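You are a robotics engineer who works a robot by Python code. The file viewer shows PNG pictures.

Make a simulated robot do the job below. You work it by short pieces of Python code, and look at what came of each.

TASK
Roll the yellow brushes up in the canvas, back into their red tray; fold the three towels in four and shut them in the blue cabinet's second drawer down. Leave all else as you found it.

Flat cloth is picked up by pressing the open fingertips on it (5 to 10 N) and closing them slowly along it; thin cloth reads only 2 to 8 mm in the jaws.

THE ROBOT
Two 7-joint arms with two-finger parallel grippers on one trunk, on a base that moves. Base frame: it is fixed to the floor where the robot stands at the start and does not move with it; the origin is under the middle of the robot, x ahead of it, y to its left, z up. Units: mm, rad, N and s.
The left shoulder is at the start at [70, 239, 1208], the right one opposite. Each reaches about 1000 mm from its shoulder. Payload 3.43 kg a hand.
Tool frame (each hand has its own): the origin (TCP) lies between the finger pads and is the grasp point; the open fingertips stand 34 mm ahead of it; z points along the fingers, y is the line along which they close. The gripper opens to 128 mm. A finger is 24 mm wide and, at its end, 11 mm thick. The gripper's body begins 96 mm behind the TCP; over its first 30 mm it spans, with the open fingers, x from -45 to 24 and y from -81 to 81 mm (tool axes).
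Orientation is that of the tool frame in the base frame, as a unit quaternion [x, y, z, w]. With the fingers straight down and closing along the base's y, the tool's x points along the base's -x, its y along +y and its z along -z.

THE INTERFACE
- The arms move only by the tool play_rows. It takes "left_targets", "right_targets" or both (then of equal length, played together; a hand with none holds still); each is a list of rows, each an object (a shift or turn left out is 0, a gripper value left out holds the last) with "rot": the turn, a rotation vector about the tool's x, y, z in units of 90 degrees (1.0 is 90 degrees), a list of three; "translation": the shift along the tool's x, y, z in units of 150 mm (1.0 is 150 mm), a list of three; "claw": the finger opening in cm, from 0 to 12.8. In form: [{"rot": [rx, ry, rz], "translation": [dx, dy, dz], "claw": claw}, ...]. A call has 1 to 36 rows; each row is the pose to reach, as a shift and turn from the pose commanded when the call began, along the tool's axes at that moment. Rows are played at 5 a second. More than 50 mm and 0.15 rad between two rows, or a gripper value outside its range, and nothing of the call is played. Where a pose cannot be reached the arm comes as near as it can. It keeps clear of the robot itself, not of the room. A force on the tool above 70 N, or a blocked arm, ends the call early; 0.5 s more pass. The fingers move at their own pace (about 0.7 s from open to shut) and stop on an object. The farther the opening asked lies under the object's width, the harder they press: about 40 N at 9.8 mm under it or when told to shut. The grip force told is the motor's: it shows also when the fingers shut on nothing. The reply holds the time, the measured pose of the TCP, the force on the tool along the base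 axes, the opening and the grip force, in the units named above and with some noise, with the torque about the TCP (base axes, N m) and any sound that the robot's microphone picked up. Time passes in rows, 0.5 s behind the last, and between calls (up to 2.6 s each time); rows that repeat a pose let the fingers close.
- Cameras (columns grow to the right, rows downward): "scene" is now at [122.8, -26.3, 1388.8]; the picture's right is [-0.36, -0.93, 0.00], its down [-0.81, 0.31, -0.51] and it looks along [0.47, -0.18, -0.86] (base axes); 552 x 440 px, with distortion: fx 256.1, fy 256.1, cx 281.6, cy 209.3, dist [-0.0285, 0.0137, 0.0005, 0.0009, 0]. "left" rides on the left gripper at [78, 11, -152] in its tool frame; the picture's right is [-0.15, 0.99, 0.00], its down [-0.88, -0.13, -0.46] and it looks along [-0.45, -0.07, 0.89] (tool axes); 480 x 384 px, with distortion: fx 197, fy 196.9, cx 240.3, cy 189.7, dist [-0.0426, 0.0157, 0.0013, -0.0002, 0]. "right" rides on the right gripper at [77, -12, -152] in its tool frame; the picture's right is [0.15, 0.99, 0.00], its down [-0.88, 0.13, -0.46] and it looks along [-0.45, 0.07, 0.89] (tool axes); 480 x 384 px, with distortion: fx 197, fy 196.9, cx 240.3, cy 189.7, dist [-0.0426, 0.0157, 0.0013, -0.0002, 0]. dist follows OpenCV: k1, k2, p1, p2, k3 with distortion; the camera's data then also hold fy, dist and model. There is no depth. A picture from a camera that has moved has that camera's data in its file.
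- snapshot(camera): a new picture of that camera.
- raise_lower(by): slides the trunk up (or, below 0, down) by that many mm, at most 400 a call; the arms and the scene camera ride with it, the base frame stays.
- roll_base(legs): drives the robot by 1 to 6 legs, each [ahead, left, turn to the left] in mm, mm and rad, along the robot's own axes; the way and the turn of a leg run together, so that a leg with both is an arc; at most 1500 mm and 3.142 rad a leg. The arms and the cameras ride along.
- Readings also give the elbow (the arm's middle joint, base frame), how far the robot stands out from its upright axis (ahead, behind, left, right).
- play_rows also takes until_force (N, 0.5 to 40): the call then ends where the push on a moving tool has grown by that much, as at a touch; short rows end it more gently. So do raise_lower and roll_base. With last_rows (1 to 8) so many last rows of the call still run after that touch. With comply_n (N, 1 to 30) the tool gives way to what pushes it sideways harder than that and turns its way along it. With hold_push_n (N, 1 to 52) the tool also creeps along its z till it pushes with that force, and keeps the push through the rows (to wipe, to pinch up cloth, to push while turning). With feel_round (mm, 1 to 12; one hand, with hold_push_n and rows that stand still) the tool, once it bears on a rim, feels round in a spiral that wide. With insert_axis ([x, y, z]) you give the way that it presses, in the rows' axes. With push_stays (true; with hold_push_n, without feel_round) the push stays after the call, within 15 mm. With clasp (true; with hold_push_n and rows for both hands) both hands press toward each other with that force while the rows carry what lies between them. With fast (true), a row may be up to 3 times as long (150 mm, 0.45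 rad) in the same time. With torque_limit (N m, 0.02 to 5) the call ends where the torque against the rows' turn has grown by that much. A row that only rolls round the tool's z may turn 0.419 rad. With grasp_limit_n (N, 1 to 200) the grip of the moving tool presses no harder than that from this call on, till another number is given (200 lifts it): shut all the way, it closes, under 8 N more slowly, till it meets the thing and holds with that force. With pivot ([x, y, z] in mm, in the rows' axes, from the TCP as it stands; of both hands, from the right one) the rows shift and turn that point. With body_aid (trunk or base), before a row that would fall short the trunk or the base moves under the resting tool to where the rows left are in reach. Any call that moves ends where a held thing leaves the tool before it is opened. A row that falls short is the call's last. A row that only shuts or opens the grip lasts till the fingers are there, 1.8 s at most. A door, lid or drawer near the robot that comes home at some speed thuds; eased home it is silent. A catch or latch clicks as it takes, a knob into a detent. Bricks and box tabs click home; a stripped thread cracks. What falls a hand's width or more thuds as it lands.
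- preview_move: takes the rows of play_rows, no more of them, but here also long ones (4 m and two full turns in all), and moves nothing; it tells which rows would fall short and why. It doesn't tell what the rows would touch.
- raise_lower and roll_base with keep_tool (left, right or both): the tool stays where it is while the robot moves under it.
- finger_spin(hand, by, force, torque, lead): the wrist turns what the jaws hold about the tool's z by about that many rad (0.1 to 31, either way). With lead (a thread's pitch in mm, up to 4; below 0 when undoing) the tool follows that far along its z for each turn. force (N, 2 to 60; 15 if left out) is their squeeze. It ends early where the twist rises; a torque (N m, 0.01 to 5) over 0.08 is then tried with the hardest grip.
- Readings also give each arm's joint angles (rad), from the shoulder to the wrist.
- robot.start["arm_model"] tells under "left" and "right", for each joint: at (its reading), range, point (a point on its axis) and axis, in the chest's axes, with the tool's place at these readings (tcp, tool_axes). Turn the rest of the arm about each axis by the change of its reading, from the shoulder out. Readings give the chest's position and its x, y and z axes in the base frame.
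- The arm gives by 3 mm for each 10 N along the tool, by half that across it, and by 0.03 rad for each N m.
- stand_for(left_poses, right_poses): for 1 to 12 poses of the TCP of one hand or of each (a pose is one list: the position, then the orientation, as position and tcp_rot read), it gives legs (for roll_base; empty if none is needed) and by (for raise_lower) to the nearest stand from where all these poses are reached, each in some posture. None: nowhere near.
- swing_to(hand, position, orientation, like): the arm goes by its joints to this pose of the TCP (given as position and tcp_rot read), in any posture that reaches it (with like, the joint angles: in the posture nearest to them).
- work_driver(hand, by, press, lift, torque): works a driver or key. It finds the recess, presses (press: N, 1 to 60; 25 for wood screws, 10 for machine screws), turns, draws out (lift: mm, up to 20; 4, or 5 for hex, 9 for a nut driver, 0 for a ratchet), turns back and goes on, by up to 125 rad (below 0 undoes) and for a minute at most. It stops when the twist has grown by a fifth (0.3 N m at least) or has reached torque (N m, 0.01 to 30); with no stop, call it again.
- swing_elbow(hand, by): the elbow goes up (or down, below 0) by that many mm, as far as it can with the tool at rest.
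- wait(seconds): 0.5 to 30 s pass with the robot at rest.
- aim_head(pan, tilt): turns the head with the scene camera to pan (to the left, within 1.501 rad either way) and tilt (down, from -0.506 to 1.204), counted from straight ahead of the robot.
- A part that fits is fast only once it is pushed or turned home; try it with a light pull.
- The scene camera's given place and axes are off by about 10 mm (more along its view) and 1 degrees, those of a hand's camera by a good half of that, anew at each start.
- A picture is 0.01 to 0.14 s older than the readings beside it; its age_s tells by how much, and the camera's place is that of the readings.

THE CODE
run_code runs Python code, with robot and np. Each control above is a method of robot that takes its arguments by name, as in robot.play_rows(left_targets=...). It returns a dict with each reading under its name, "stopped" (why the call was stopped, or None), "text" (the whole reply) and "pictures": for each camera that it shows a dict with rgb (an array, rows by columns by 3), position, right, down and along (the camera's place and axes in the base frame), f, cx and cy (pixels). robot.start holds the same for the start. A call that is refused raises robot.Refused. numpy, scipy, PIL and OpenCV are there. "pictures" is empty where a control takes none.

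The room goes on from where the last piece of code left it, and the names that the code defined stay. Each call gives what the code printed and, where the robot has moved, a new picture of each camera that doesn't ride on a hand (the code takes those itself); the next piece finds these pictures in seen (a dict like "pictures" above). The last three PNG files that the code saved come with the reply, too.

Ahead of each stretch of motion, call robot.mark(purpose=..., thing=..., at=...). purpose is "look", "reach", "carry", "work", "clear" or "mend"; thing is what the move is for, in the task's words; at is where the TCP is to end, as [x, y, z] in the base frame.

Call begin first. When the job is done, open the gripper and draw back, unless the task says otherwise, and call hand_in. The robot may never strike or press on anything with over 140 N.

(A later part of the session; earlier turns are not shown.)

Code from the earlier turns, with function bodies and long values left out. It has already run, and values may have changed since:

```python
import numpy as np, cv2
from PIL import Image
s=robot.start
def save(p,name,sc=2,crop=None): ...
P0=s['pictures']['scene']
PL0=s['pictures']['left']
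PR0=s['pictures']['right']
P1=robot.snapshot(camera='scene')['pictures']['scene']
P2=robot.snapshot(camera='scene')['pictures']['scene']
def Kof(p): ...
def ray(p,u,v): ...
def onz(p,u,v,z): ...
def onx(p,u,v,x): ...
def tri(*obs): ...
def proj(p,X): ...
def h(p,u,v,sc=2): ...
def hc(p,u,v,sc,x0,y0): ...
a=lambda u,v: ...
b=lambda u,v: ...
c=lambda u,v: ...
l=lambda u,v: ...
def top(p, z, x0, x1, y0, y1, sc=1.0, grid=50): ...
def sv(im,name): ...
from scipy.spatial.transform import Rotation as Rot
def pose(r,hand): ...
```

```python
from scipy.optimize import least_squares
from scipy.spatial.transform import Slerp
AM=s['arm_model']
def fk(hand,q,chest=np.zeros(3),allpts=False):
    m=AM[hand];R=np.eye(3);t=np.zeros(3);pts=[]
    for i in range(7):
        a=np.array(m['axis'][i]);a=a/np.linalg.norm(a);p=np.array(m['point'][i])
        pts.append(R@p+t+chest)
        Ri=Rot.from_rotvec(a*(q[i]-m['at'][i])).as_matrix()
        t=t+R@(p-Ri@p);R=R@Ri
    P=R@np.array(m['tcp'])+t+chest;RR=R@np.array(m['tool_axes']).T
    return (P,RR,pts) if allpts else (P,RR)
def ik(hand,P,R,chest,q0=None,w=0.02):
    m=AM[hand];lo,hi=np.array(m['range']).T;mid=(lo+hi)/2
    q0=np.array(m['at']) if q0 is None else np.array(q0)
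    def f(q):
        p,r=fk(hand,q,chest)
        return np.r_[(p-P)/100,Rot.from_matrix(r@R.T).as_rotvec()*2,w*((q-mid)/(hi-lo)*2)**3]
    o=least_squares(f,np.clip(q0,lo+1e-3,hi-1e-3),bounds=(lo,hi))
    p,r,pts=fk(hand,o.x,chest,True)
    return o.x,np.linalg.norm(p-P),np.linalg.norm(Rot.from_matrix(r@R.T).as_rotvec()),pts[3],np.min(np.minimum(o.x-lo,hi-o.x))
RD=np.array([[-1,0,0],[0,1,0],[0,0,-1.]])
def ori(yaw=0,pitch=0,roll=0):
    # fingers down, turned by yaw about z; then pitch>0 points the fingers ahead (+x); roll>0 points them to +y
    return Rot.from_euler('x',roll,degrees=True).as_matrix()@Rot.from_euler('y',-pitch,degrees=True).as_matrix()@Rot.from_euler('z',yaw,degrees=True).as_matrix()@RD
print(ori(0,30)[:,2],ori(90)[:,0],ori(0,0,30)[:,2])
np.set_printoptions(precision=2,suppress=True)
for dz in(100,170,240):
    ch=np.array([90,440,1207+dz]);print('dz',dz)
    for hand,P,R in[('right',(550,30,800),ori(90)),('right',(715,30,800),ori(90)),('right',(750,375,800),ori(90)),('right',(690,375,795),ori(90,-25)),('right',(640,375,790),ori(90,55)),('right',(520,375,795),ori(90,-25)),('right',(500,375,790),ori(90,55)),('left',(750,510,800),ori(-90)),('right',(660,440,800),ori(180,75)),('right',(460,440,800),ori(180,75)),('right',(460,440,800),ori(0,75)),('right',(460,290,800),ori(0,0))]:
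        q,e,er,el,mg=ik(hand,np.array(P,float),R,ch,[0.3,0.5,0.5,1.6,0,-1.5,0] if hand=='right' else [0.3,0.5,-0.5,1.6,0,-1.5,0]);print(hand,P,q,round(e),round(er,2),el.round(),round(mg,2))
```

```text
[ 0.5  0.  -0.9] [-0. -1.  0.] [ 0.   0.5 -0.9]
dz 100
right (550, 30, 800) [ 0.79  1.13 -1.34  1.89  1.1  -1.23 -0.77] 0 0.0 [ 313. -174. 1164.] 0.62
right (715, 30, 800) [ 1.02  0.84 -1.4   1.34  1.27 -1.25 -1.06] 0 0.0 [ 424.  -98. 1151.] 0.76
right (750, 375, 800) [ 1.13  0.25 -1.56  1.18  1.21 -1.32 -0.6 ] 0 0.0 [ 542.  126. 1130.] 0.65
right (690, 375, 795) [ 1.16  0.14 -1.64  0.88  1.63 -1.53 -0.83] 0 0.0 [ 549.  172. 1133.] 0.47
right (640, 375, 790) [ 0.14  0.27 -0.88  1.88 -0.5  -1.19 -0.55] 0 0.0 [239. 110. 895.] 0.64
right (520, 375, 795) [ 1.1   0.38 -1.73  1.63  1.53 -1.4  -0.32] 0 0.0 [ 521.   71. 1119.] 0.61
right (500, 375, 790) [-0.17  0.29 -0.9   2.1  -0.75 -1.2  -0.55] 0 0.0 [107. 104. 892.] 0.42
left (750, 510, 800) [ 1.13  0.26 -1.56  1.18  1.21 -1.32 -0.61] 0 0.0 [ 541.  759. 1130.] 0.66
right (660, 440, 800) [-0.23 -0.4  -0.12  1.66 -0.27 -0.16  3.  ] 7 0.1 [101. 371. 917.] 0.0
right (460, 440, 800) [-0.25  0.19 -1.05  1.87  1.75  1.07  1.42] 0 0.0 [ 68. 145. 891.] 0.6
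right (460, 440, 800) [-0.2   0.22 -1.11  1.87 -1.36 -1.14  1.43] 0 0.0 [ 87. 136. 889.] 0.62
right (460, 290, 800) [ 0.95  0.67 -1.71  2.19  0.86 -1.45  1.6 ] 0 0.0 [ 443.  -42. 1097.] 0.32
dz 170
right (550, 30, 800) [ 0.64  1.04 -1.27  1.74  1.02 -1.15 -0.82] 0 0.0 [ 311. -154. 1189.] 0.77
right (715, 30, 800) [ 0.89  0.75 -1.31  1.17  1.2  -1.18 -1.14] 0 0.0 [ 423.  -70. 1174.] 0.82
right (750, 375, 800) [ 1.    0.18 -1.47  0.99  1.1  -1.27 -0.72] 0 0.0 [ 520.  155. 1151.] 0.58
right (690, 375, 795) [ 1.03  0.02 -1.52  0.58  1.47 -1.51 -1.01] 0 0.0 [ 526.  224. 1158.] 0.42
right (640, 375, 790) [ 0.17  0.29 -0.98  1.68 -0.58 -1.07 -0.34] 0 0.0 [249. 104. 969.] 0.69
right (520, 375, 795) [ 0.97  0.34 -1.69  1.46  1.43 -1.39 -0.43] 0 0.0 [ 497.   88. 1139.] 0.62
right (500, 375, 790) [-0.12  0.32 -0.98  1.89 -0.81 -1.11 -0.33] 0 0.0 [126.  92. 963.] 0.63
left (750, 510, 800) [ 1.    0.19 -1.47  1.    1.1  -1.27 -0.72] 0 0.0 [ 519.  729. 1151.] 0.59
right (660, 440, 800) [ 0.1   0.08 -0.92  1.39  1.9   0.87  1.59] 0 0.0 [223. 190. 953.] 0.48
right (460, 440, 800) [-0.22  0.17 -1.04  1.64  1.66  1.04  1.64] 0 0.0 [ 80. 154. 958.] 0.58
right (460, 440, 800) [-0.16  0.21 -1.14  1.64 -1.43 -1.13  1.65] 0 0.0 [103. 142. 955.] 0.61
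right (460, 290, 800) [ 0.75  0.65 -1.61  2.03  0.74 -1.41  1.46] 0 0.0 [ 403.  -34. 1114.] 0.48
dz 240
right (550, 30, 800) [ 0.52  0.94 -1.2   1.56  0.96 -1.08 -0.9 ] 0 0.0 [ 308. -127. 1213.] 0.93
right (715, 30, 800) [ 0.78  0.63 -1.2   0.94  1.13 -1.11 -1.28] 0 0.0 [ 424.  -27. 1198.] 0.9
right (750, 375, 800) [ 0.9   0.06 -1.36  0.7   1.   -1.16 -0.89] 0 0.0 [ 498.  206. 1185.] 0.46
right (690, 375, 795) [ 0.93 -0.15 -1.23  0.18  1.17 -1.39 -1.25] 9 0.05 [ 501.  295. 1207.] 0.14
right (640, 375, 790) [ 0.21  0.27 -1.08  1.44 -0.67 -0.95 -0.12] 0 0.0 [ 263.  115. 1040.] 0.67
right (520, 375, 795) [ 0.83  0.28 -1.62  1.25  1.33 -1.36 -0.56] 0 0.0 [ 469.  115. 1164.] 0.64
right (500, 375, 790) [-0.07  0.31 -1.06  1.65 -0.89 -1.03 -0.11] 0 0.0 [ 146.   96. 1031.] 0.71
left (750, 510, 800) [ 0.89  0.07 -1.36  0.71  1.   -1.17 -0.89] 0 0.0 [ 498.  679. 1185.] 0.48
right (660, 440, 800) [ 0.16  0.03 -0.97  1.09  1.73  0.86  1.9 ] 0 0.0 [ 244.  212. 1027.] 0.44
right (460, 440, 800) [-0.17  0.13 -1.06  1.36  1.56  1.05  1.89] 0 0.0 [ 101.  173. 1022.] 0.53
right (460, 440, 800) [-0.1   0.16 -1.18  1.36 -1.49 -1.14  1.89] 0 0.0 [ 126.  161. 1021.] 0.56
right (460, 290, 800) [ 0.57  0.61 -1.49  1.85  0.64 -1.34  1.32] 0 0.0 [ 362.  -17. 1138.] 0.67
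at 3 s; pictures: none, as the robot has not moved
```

```python
robot.mark(purpose='reach',thing='yellow brushes',at=[450,186,835])
r=robot.raise_lower(by=180); print(r['stopped'],r['left_position'],r['right_position'])
r=robot.roll_base(legs=[[85,437,0.004]]); print(r['stopped'])
r=robot.aim_head(pan=-0.3,tilt=1.03); print(r['text']); last=r
P3=robot.snapshot(camera='scene')['pictures']['scene']
PL3=robot.snapshot(camera='left')['pictures']['left'];PR3=robot.snapshot(camera='right')['pictures']['right']
save(P3,'a.png',2);save(PR3,'b.png',2)
sv(top(P3,765,380,1120,-400,1000,0.9),'c.png')
```

```text
None [336.5, 131.1, 822.6] [361.1, -254.0, 834.6]
None
time_s: 10.4
left_position: [420.7, 569.3, 823.7]
left_tcp_rot: [-0.002, 1.0, -0.001, -0.001]
left_contact_force: [0.0, -0.6, -0.2]
left_torque: [0.12, 0.0, 0.0]
left_opening: 127.8
left_finger_force: 0.1
left_joint angles: [0.358, 0.572, -1.159, 2.131, 0.559, -1.712, 1.253]
left_elbow: [296.0, 884.0, 1040.0]
right_position: [446.5, 183.8, 835.4]
right_tcp_rot: [-0.003, 1.0, 0.0, -0.001]
right_contact_force: [0.2, 0.2, 0.0]
right_torque: [-0.05, 0.05, -0.01]
right_opening: 127.8
right_finger_force: 0.1
right_joint angles: [-0.145, 0.045, 0.007, 2.152, 0.051, -2.005, 0.019]
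right_elbow: [126.1, 177.0, 960.0]
trunk travel left (down, up): [-868.0, 72.0]
robot x, y, heading: [79.3, 435.3, 0.001]
stands out: [410.0, 300.0, 530.0, 340.0]
chest position: [87.0, 436.7, 1387.6]
chest axes: [[1.0, 0.0043, -0.002], [-0.0043, 1.0, -0.0003], [0.002, 0.0003, 1.0]]
head pan, tilt: [-0.3, 1.03]
at 10 s; pictures: scene, a.png, b.png, c.png
```

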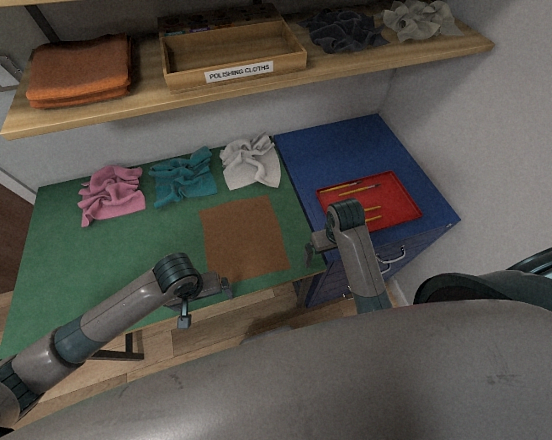

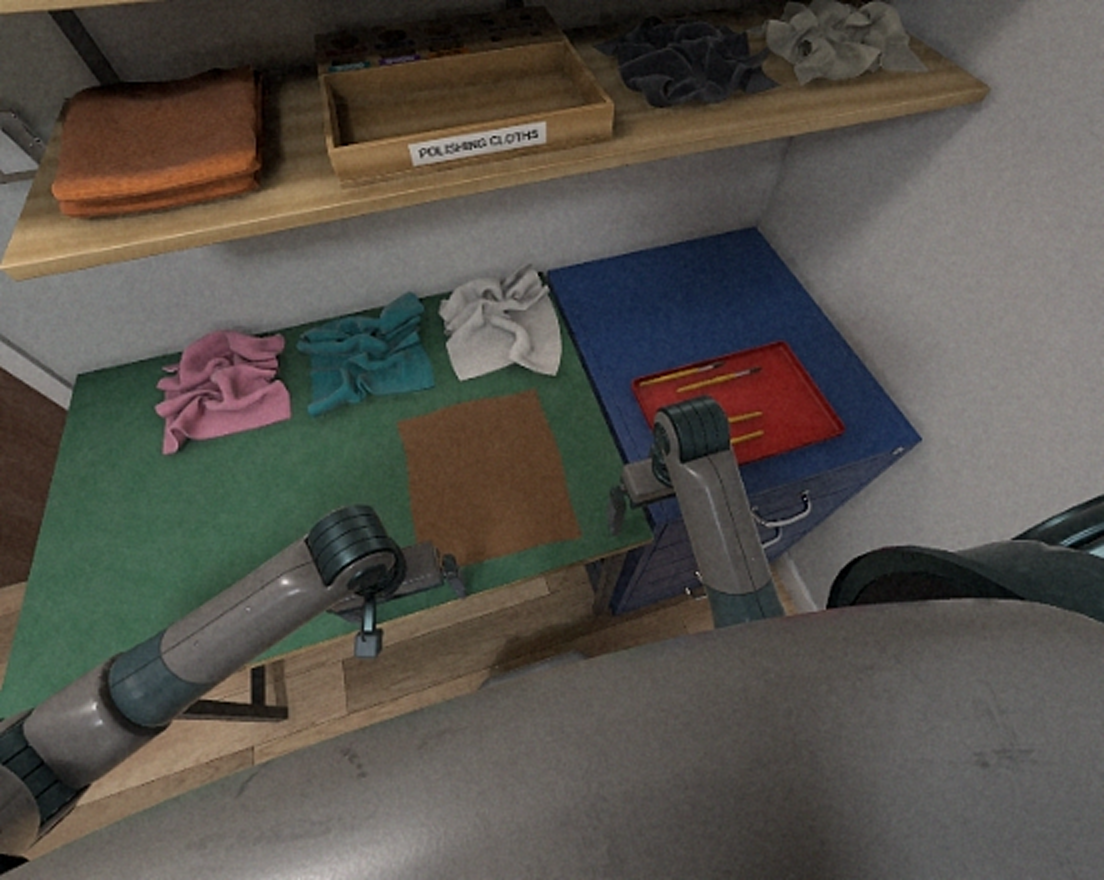

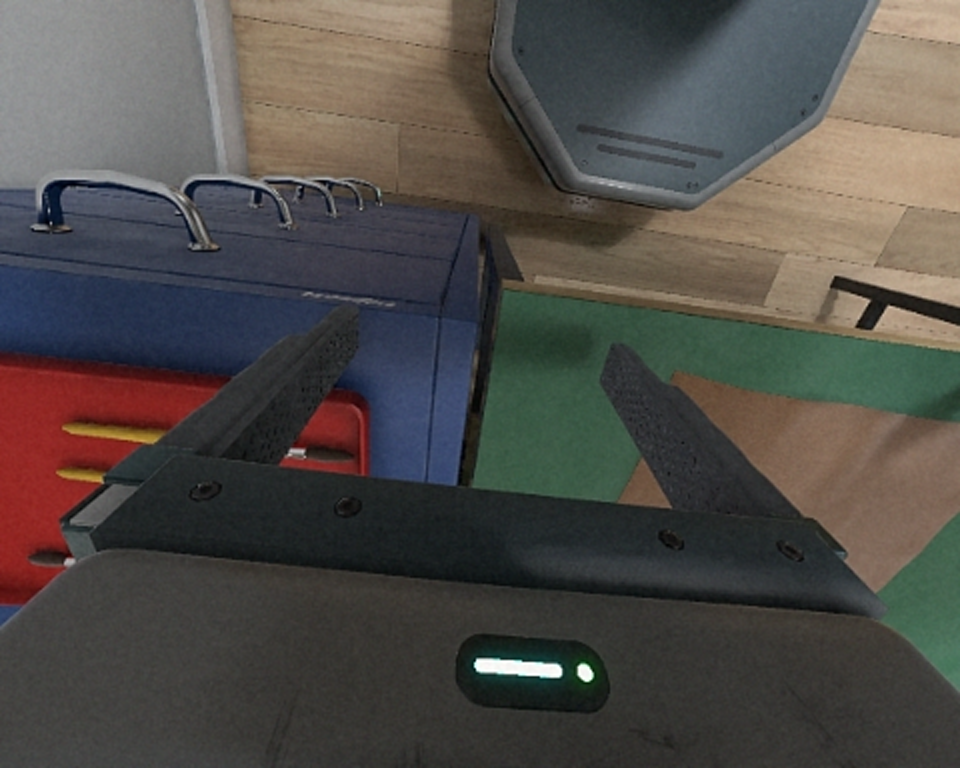

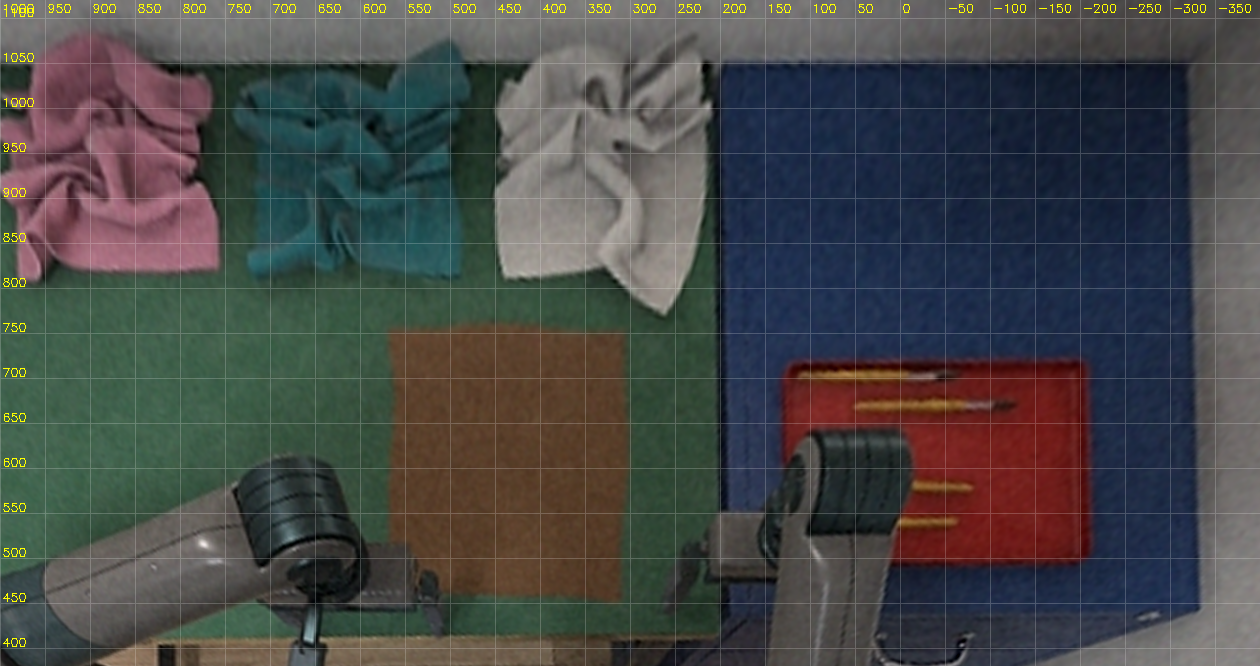

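```python
CAL={'scene':np.zeros(6),'left':np.zeros(6),'right':np.zeros(6)}
for P in(P0,P1,P2,P3):P['cam']='scene'
for P in(PL0,PL3):P['cam']='left'
for P in(PR0,PR3):P['cam']='right'
def corr(p,c=None):
    c=CAL[p['cam']] if c is None else c
    A=np.array([p['right'],p['down'],p['along']],float).T
    U,_,Vt=np.linalg.svd(A);A=U@Vt
    B=A@Rot.from_rotvec(c[:3]).as_matrix()
    q=dict(p);q['position']=np.array(p['position'])+A@c[3:];q['right'],q['down'],q['along']=B.T;q['raw']=p
    return q
OBS={'cabBL':[h(P0,275,221),h(P1,738,311),h(P2,638,578),h(P3,549,272)],
'cabBR':[h(P0,539,161),h(P1,1033,406),h(P2,925,638),h(P3,755,228)],
'cvBR':[h(P0,213,359),h(P1,622,377),h(P2,533,667),h(P3,535,390)],
'cvBL':[h(P0,23,406),h(P1,508,329),h(P2,402,629),h(P3,398,422)],
'cvFR':[h(P0,216,538),h(P1,528,492),h(P2,429,857),h(P3,580,538),h(PR3,676,373)],
'wA':[h(P0,241,340),h(P1,653,377),h(P2,562,666),h(P3,557,375)],
'wB':[h(P0,121,351),h(P1,577,333),h(P2,481,623),h(P3,461,380)],
'tBL':[h(P1,392,201),h(P2,289,502),h(P3,78,375)],
'shelf':[h(P1,328,33),h(P2,235,378),h(P3,0,268)],
'b1':[h(P0,482,394),h(P1,801,569),h(P3,762,434),h(PR3,62,428)],
'b2':[h(P0,485,371),h(P1,820,551),h(P2,785,870),h(P3,762,414),h(PR3,56,472)],
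'b3':[h(P0,500,319),h(P1,873,518),h(P2,828,807),h(P3,762,369),h(PR3,28,558)],
'h1L':[a(188,270),b(316,138),c(852,745),h(PR3,204,247)],
'h1R':[a(396,200),b(562,274),l(8,675),h(PR3,52,229),h(P3,805,494)],
'h2L':[a(220,374),b(250,232),c(510,400),h(PR3,287,226)],
'h2R':[a(402,306),b(455,353),c(254,367),l(188,487)],
'h3L':[a(248,450),b(196,303),c(366,246),h(PR3,334,215)],
'h3R':[a(405,388),b(380,415),c(181,224),l(268,400)],
'h4R':[c(140,146),l(315,350)],
'flL':[h(PL0,512,282),h(PR0,678,298),h(P0,440,621),h(P1,582,695),h(PR3,478,214)],
}
pL,RL=pose(s,'left');pR,RR=pose(s,'right')
KN=[(pL+RL@np.array([12,64,34]),hc(PL0,1000,177,6,140,130)),(pL+RL@np.array([-12,64,34]),hc(PL0,1000,302,6,140,130)),(pL+RL@np.array([12,-64,34]),hc(PL0,226,286,6,140,130)),(pL+RL@np.array([-12,-64,34]),hc(PL0,262,402,6,140,130)),
(pR+RR@np.array([12,-64,34]),hc(PR0,234,143,6,140,130)),(pR+RR@np.array([-12,-64,34]),hc(PR0,234,277,6,140,130)),(pR+RR@np.array([12,64,34]),hc(PR0,996,248,6,140,130)),(pR+RR@np.array([-12,64,34]),hc(PR0,960,368,6,140,130))]
def BA(OBS,KN,ZK={}):
    names=list(OBS);X0=np.array([tri(*OBS[n])[0] for n in names])
    def un(x): return {'scene':x[:6]*[.01,.01,.01,1,1,1],'left':x[6:12]*[.01,.01,.01,1,1,1],'right':x[12:18]*[.01,.01,.01,1,1,1]},x[18:].reshape(-1,3)
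    def f(x):
        C,X=un(x);res=[];cache={}
        def cp(p):
            if id(p) not in cache: cache[id(p)]=corr(p,C[p['cam']])
            return cache[id(p)]
        for n,Xi in zip(names,X):
            for p,u,v in OBS[n]: res+=list((proj(cp(p),Xi)[0]-[u,v])/0.6)
            if n in ZK: res.append((Xi[2]-ZK[n])/1.5)
        for Xi,(p,u,v) in KN: res+=list((proj(cp(p),Xi)[0]-[u,v])/1.0)
        res+=list(x[:3]/1.2)+list(x[3:6]/8)+list(x[6:9]/.8)+list(x[9:12]/5)+list(x[12:15]/.8)+list(x[15:18]/5)
        return np.array(res)
    o=least_squares(f,np.r_[np.zeros(18),X0.ravel()],loss='soft_l1')
    C,X=un(o.x)
    for k in C: print(k,np.degrees(C[k][:3]),C[k][3:])
    for n,Xi in zip(names,X): print(n,Xi.round(1),[round(float(np.linalg.norm(proj(corr(p,C[p['cam']]),Xi)[0]-[u,v])),1) for p,u,v in OBS[n]])
    print([round(float(np.linalg.norm(proj(corr(p,C[p['cam']]),Xi)[0]-[u,v])),1) for Xi,(p,u,v) in KN])
    return C
CAL=BA(OBS,KN)
```

```text
scene [ 0.96  0.01 -0.57] [ 4.68  1.57 -8.89]
left [-0.11  0.03 -0.02] [-2.48 -4.27  1.81]
right [-0.47  0.08  0.09] [-2.16  0.38  1.15]
cabBL [1049.5  190.9  785.9] [0.2, 0.2, 0.1, 0.1]
cabBR [1072.6 -334.6  777.3] [0.5, 0.4, 0.8, 0.4]
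cvBR [750.6 301.9 783.5] [0.3, 0.4, 0.9, 0.2]
cvBL [750.8 558.4 784.6] [0.5, 0.9, 1.1, 0.2]
cvFR [457.  305.2 774.8] [0.3, 1.5, 0.9, 0.6, 0.5]
wA [763.9 254.3 794.6] [0.5, 1.2, 0.3, 0.3]
wB [808.6 431.3 789.3] [0.1, 0.4, 0.2, 0.1]
tBL [1034.3 1146.   784.5] [0.7, 0.5, 0.1]
shelf [ 723.3  824.9 1236.7] [0.6, 0.3, 0.4]
b1 [543.6 -66.2 788.7] [0.4, 0.6, 0.8, 0.1]
b2 [580.9 -81.1 789.9] [0.4, 0.8, 0.4, 0.7, 0.2]
b3 [ 674.8 -133.4  788.3] [1.1, 0.5, 0.4, 0.4, 0.2]
h1L [444.5 -24.8 689.8] [0.4, 0.5, 0.4, 0.9]
h1R [ 448.3 -139.   681.5] [0.7, 0.5, 0.2, 0.6, 1.5]
h2L [445.5 -26.5 542.3] [0.5, 0.3, 0.3, 0.1]
h2R [ 447.1 -138.3  541.2] [0.3, 1.0, 0.6, 0.4]
h3L [445.8 -25.8 391.4] [0.4, 0.2, 0.3, 0.4]
h3R [ 446.2 -138.8  396.1] [0.5, 0.4, 0.3, 0.1]
h4R [ 446.2 -138.8  248.3] [0.3, 0.3]
flL [445.8 176.5   6.9] [0.2, 0.1, 0.5, 0.9, 0.3]
[0.9, 1.1, 0.9, 0.8, 0.3, 0.3, 0.3, 0.9]
at 10 s; pictures: none, as the robot has not moved
```

```python
from scipy.interpolate import PchipInterpolator
ST={}
def upd(r):
    global last
    last=r
    for hd in('left','right'):
        if hd+'_position' in r:
            p,R=pose(r,hd);ST[hd]={'p':p,'R':R,'o':r[hd+'_opening'],'q':r[hd+'_joint angles']}
    return r
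upd(last)
def rep(r,hands=('left','right')):
    print('t',r['time_s'],'stopped:',r['stopped'])
    for hd in hands:
        print(' ',hd,r[hd+'_position'],'z',pose(r,hd)[1][:,2],'F',r[hd+'_contact_force'],'open',r[hd+'_opening'],'grip',r[hd+'_finger_force'],'elb',r[hd+'_elbow'],'q',np.array(r[hd+'_joint angles']))
    known=('time_s','left_','right_','trunk travel','robot x','stands out','chest ','head pan')
    for ln in r['text'].split('\n'):
        if not ln.startswith(known): print('  #',ln)
def plan(W,step=35,rstep=0.11,ease=True,n=None,base=None):
    # W: hand -> list of (pos,R,claw mm or None); gives hand -> list of absolute rows
    K={}
    for hd,w in W.items():
        b=(base or {}).get(hd) or (ST[hd]['p'],ST[hd]['R'])
        ps=[b[0]];Rs=[b[1]];cs=[None]
        for x in w:
            ps.append(ps[-1] if x[0] is None else np.array(x[0],float));Rs.append(Rs[-1] if len(x)<2 or x[1] is None else x[1]);cs.append(x[2] if len(x)>2 else None)
        K[hd]=(np.array(ps),Rot.from_matrix(np.array(Rs)),cs)
    m=len(next(iter(W.values())));t=[0]
    for i in range(m):
        t.append(t[-1]+max(0.3,max(max(np.linalg.norm(k[0][i+1]-k[0][i])/step,(k[1][i+1]*k[1][i].inv()).magnitude()/rstep) for k in K.values())))
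    t=np.array(t);N=n or int(np.ceil(t[-1]*(1.15 if ease else 1)))+(1 if ease else 0)
    while True:
        u=np.arange(1,N+1)/N
        if ease:
            a=min(0.3,2.0/N);v=1/(1-a)
            u=np.where(u<a,v*u*u/(2*a),np.where(u>1-a,1-v*(1-u)**2/(2*a),v*(u-a/2)))
        tt=np.clip(u*t[-1],0,t[-1]);out={};ok=True
        for hd,(ps,Rs,cs) in K.items():
            P=PchipInterpolator(t,ps)(tt) if m>1 else ps[0]+np.outer(tt/t[-1],ps[1]-ps[0]);R=Slerp(t,Rs)(tt)
            cl=[None]*N;prev=ST[hd]['o']
            for i in range(1,m+1):
                if cs[i] is not None:
                    for j in range(N):
                        if t[i-1]<tt[j]<=t[i]+1e-9: cl[j]=prev+(cs[i]-prev)*(tt[j]-t[i-1])/(t[i]-t[i-1])
                        elif tt[j]>t[i]: cl[j]=cs[i]
                    prev=cs[i]
            out[hd]=[(P[j],R[j].as_matrix(),cl[j]) for j in range(N)]
            PP=np.vstack([ps[0],P]);RRr=Rot.concatenate([Rs[0],R])
            if np.linalg.norm(np.diff(PP,axis=0),axis=1).max()>48.5 or (RRr[1:]*RRr[:-1].inv()).magnitude().max()>0.146: ok=False
        if ok: return out
        N+=1
def torows(hd,ab,base=None):
    p0,R0=(base or {}).get(hd) or (ST[hd]['p'],ST[hd]['R']);rows=[]
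    for p,R,c in ab:
        row={'translation':[float(x) for x in R0.T@(p-p0)/150],'rot':[float(x) for x in Rot.from_matrix(R0.T@R).as_rotvec()/(np.pi/2)]}
        if c is not None: row['claw']=float(np.clip(c/10,0,12.8))
        rows.append(row)
    return rows
def play(A,base=None,quiet=False,**kw):
    r=robot.play_rows(**{hd+'_targets':torows(hd,ab,base) for hd,ab in A.items()},**kw);upd(r)
    if not quiet or r['stopped']: rep(r,list(A))
    return r
def prev(A,base=None):
    r=robot.preview_move(**{hd+'_targets':torows(hd,ab,base) for hd,ab in A.items()});print(len(next(iter(A.values()))),'rows:',r['text']);return r
def go(W,step=35,rstep=0.11,ease=True,n=None,base=None,quiet=False,**kw): return play(plan(W,step,rstep,ease,n,base),base,quiet,**kw)
def snap(cam):
    p=robot.snapshot(camera=cam)['pictures'][cam];p['cam']=cam;return corr(p)
def mark(purpose,thing,at): robot.mark(purpose=purpose,thing=thing,at=[float(x) for x in at])
A=plan({'right':[((490,120,880),ori(45),80),((543,20,875),ori(90),36)]})
prev(A)
mark('reach','yellow brush',(543,20,875))
r=play(A)
R4=snap('right');S4=snap('scene')
save(R4,'a.png',2);sv(top(R4,787,470,780,-220,180,3),'b.png')
```

```text
18 rows: every row is in reach
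t 15.2 stopped: None
  right [541.6, 20.1, 875.6] z [-0.  0. -1.] F [0.4, 0.3, 0.4] open 37.4 grip 0.1 elb [246.0, -145.0, 1144.0] q [ 0.25  0.97 -0.57  1.9   0.94 -1.54 -0.97]
  # right joints allow a turn about the tool's z of: [4.538, -2.094]
at 15 s; pictures: scene, a.png, b.png
```

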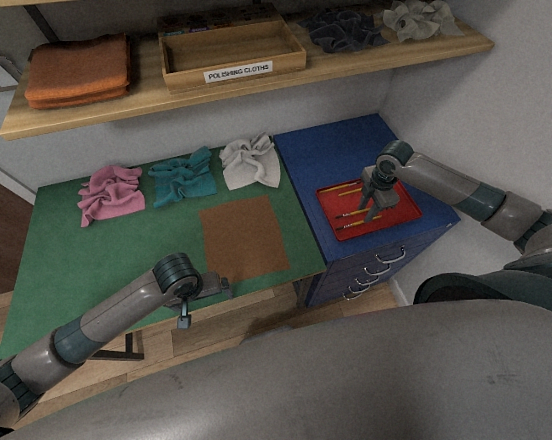

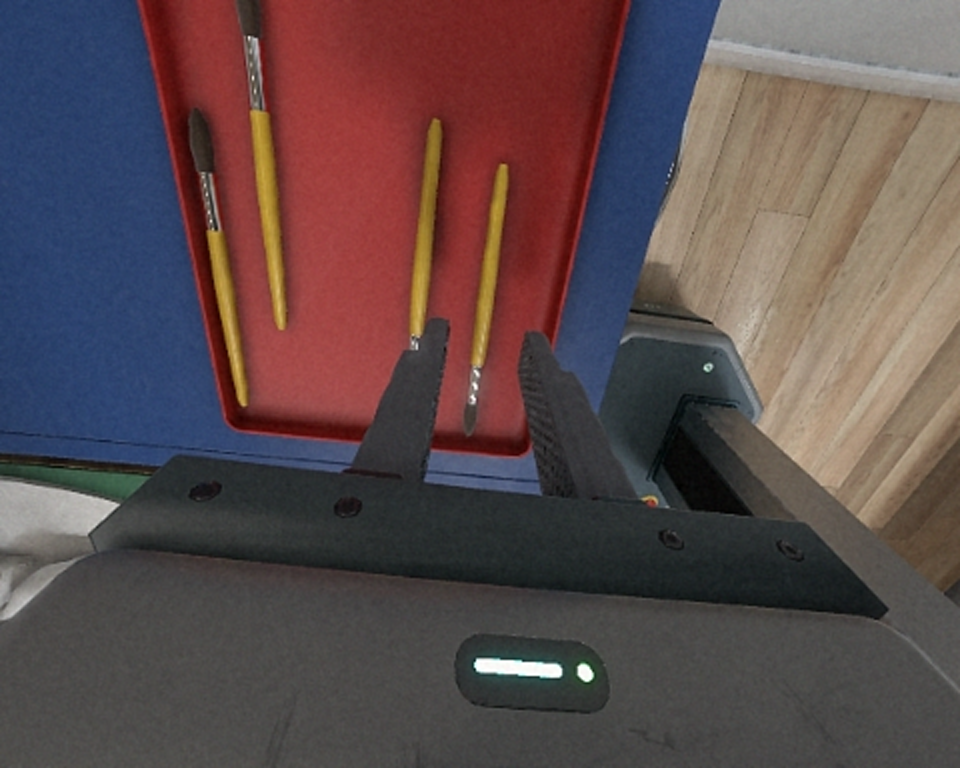

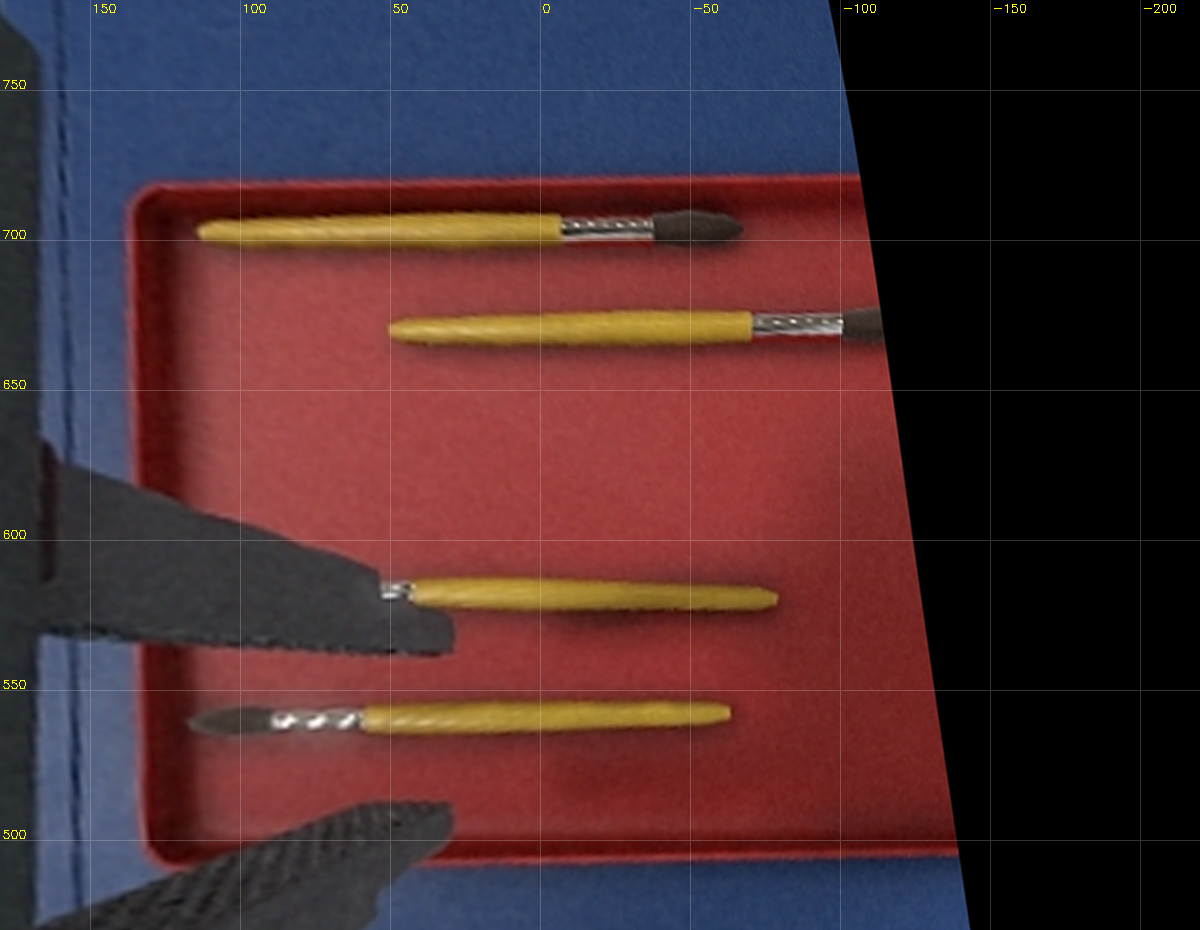

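```python
mark('reach','yellow brush',(541,27,817))
go({'right':[((541,27,830),ori(91),30)]},quiet=True)
R5=snap('right')
r=go({'right':[((541,27,806),ori(91))]},n=8,ease=False,until_force=3)
save(R5,'a.png',2)
```

```text
t 18.1 stopped: stopped in row 6 (right hand): the force on the tool changed by as much as was asked; the commanded pose now lies on the row's line, as far along as the tool got
  right [540.9, 26.8, 818.1] z [ 0.  0. -1.] F [0.4, 0.7, 1.3] open 30.3 grip 0.0 elb [244.0, -128.0, 1121.0] q [ 0.22  0.91 -0.62  1.79  0.86 -1.44 -1.03]
  # right joints allow a turn about the tool's z of: [5.236, -2.094]
  # stopped in row 6 (right hand): the force on the tool changed by as much as was asked; the commanded pose now lies on the row's line, as far along as the tool got
at 18 s; pictures: scene, a.png
```

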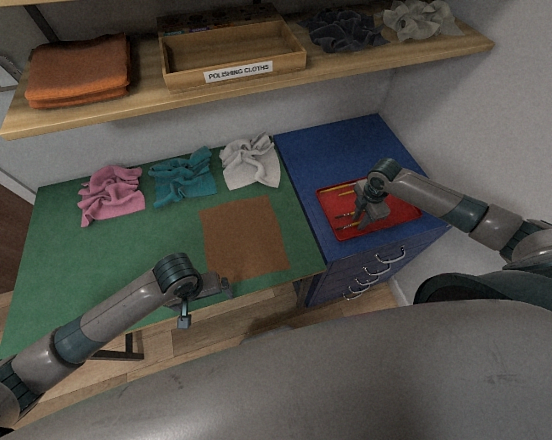

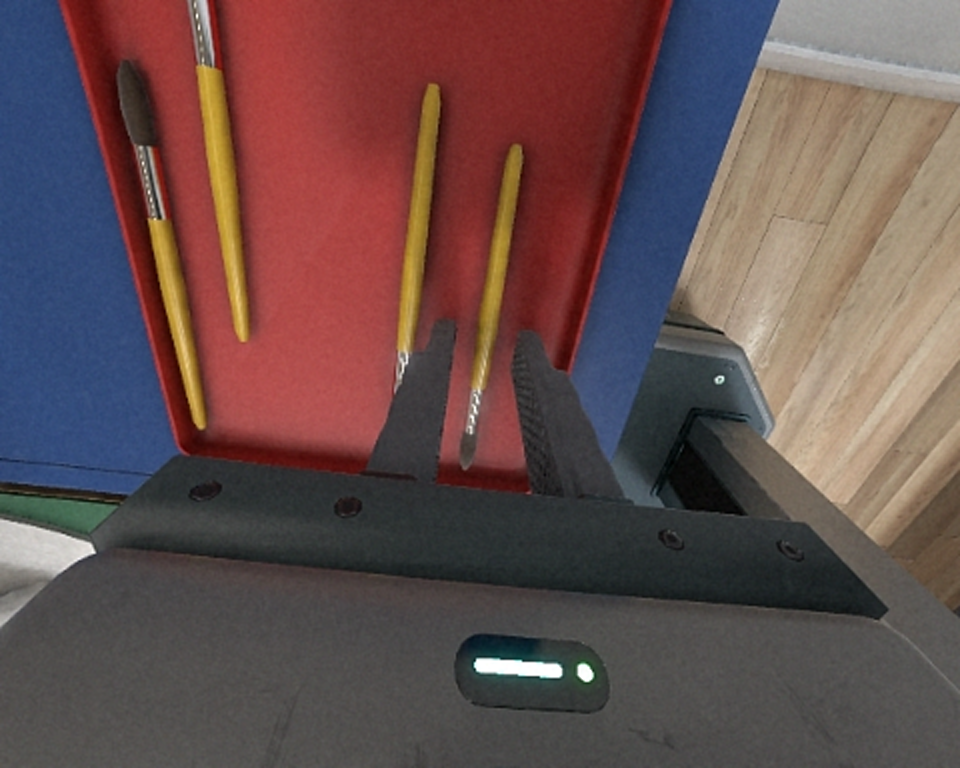

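```python
def grip(W,**kw):
    # W: hand -> (opening mm, shift or None)
    A={}
    for hd,(o,d) in W.items(): A[hd]=[(ST[hd]['p']+(np.zeros(3) if d is None else np.array(d,float)),ST[hd]['R'],o)]
    return play(A,**kw)
r=grip({'right':(0,(0,0,0.8))},grasp_limit_n=18)
mark('carry','yellow brush',(697,430,817))
r=go({'right':[((548,45,865),ori(91)),((670,370,872),ori(90)),((697,430,832),ori(90))]},step=45)
R6=snap('right');S6=snap('scene')
save(R6,'a.png',2);sv(top(R6,782,520,850,250,620,3),'b.png')
```

```text
t 19.6 stopped: None
  right [541.0, 27.1, 818.9] z [-0. -0. -1.] F [0.5, 0.1, 0.8] open 11.2 grip 18.5 elb [245.0, -127.0, 1121.0] q [ 0.23  0.9  -0.62  1.79  0.86 -1.44 -1.03]
  # right joints allow a turn about the tool's z of: [5.236, -2.094]
t 23.8 stopped: None
  right [696.1, 430.1, 832.5] z [ 0.  0. -1.] F [-0.1, 0.1, -0.5] open 11.2 grip 18.7 elb [449.0, 194.0, 1074.0] q [ 0.71  0.07 -0.93  1.23  0.58 -1.64 -0.76]
  # right joints allow a turn about the tool's z of: [2.269, -2.443]
at 24 s; pictures: scene, a.png, b.png
```

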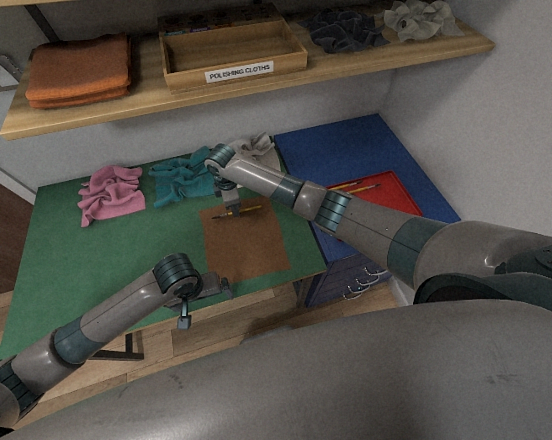

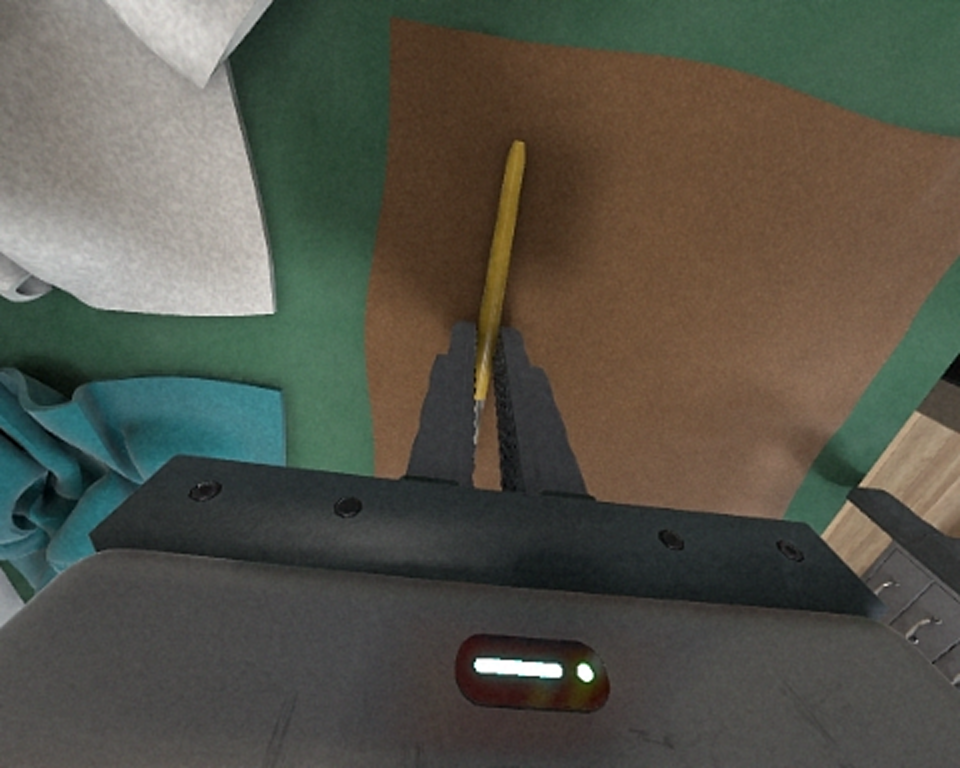

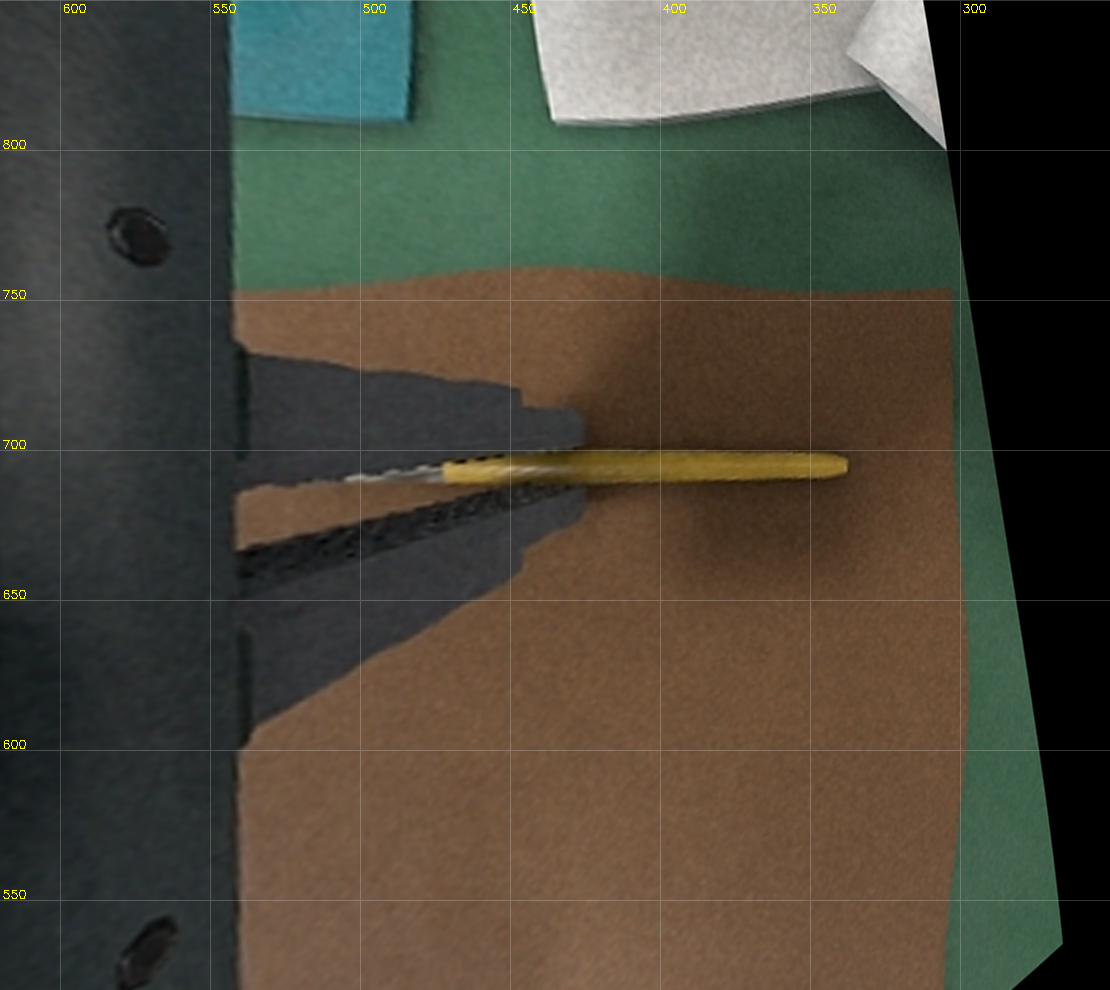

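```python
r=go({'right':[((699,432,806),ori(90))]},n=8,ease=False,until_force=3)
zc=ST['right']['p'][2]
mark('clear','yellow brush',ST['right']['p']+[0,0,1])
grip({'right':(26,(0,0,1))},quiet=True)
mark('reach','yellow brush',(582,11,819))
r=go({'right':[((697,428,865),ori(90),30)]},quiet=True)
R7=snap('right');save(R7,'a.png',2);sv(top(R7,zc-34+5,520,850,250,620,3),'b.png')
```

```text
t 25.8 stopped: stopped in row 8 (right hand): the force on the tool changed by as much as was asked; the commanded pose now lies on the row's line, as far along as the tool got
  right [698.5, 431.8, 815.4] z [ 0. -0. -1.] F [0.0, -0.3, 1.5] open 11.2 grip 18.9 elb [447.0, 201.0, 1073.0] q [ 0.7   0.06 -0.93  1.17  0.57 -1.59 -0.77]
  # right joints allow a turn about the tool's z of: [2.443, -2.443]
  # stopped in row 8 (right hand): the force on the tool changed by as much as was asked; the commanded pose now lies on the row's line, as far along as the tool got
at 28 s; pictures: scene, a.png, b.png
```

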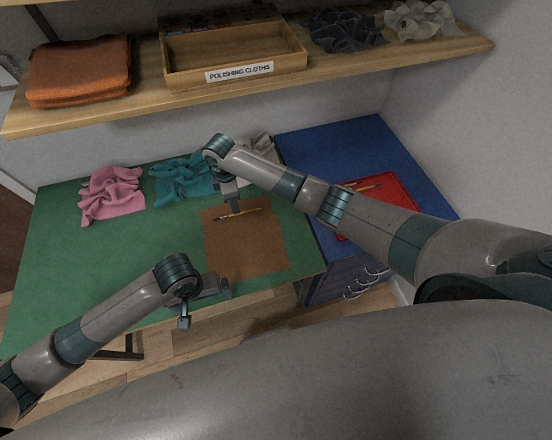

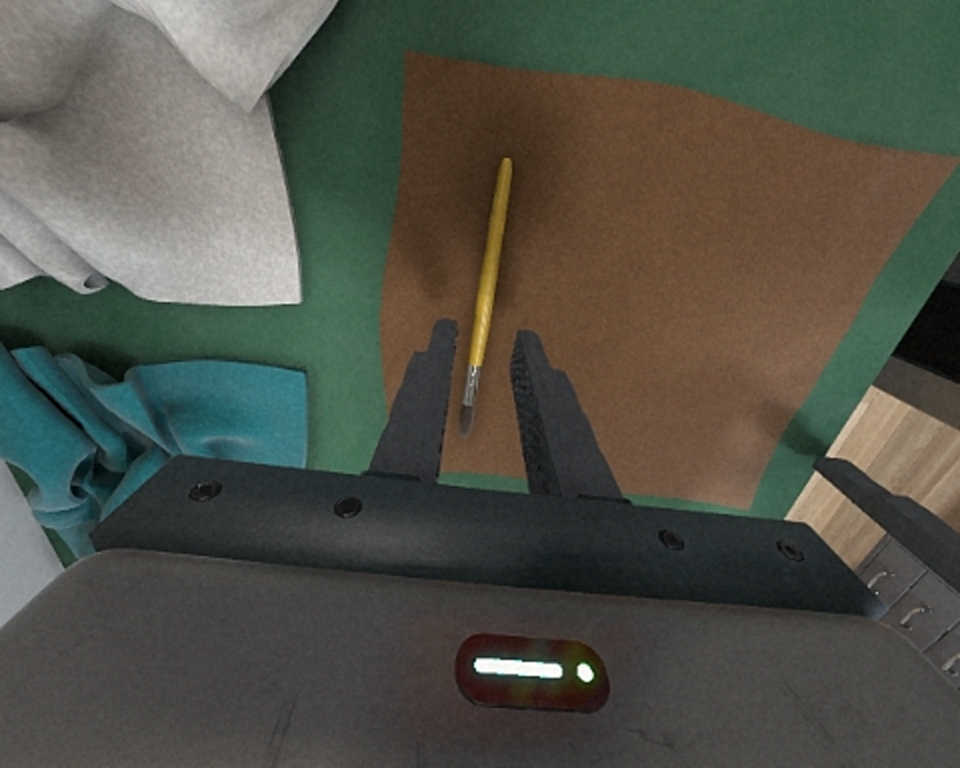

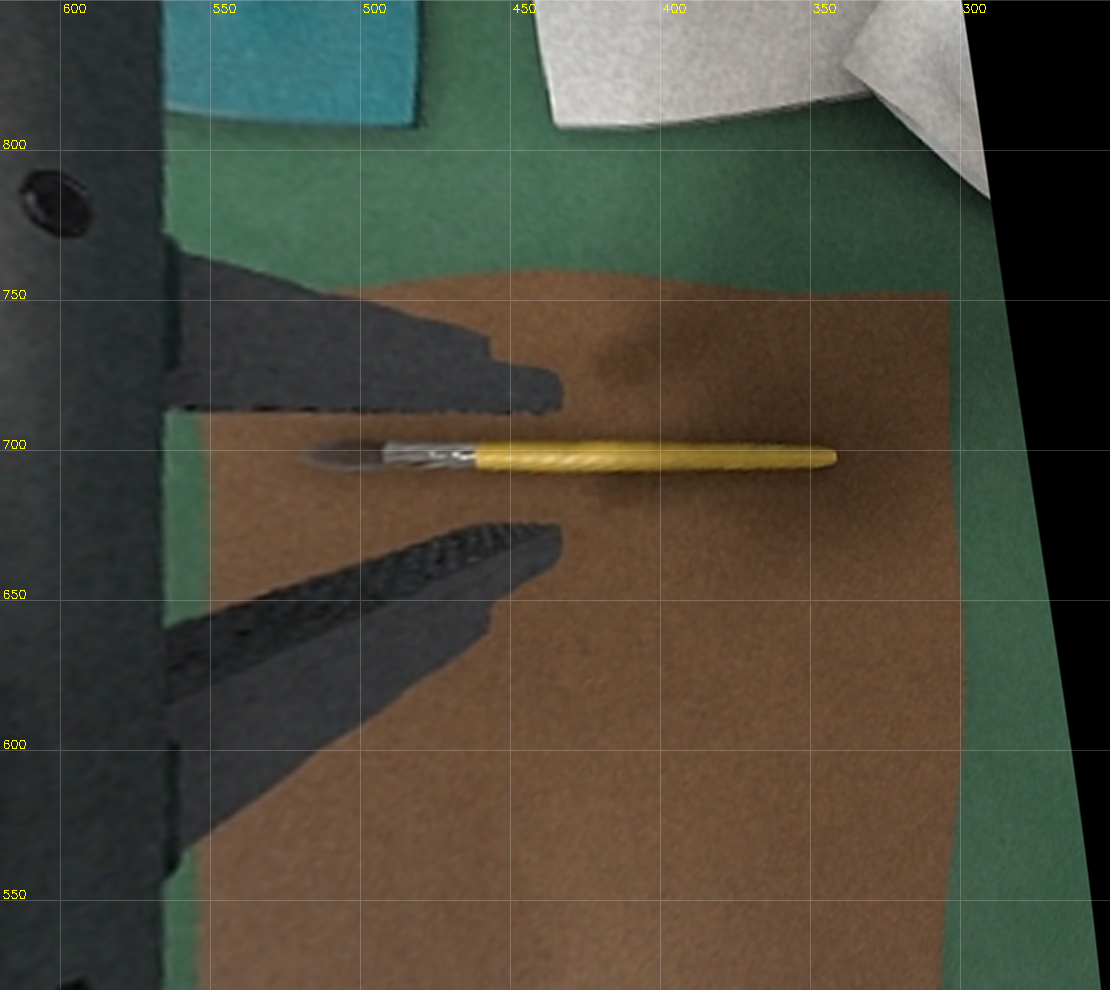

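```python
def fetch(x,y,yaw,op=28):
    mark('reach','yellow brush',(x,y,819))
    p=ST['right']['p'];w=[]
    if p[2]<850: w.append((p+[0,-8,865-p[2]],ori(90),op))
    w+=[((x+6,y+35,868),ori(yaw),op),((x,y,838),ori(yaw)),((x,y,819.3),ori(yaw))]
    go({'right':w},step=45,quiet=True)
    return grip({'right':(0,None)},grasp_limit_n=18)
def lay(x,z=828):
    p=ST['right']['p'];mark('carry','yellow brush',(x,432,z))
    go({'right':[(p+[0,12,45],None),((x-10,380,870),ori(90)),((x,432,z),ori(90))]},step=45)
    mark('clear','yellow brush',(x,432,z))
    grip({'right':(20,None)},quiet=True)
r=fetch(582,11,89)
if 8<r['right_opening']<14:
    lay(685.5)
    R8=snap('right');save(R8,'a.png',2);sv(top(R8,787,520,850,250,620,3),'b.png')
# tray rim from two views
print(tri(h(R4,232,424),h(R5,184,449)))
```

```text
t 33.3 stopped: None
  right [582.0, 10.7, 821.1] z [-0.01 -0.   -1.  ] F [0.6, -0.5, 1.8] open 11.2 grip 18.1 elb [274.0, -116.0, 1120.0] q [ 0.32  0.87 -0.63  1.66  0.89 -1.46 -1.08]
  # right joints allow a turn about the tool's z of: [5.411, -2.094]
t 37.6 stopped: None
  right [685.4, 431.7, 827.8] z [ 0.01 -0.   -1.  ] F [0.1, 0.3, 0.7] open 11.2 grip 17.8 elb [443.0, 191.0, 1069.0] q [ 0.69  0.08 -0.94  1.26  0.58 -1.64 -0.72]
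  # right joints allow a turn about the tool's z of: [2.269, -2.618]
(array([706.27, 121.75, 798.41]), [0.8, 0.8])
at 38 s; pictures: scene, a.png, b.png
```

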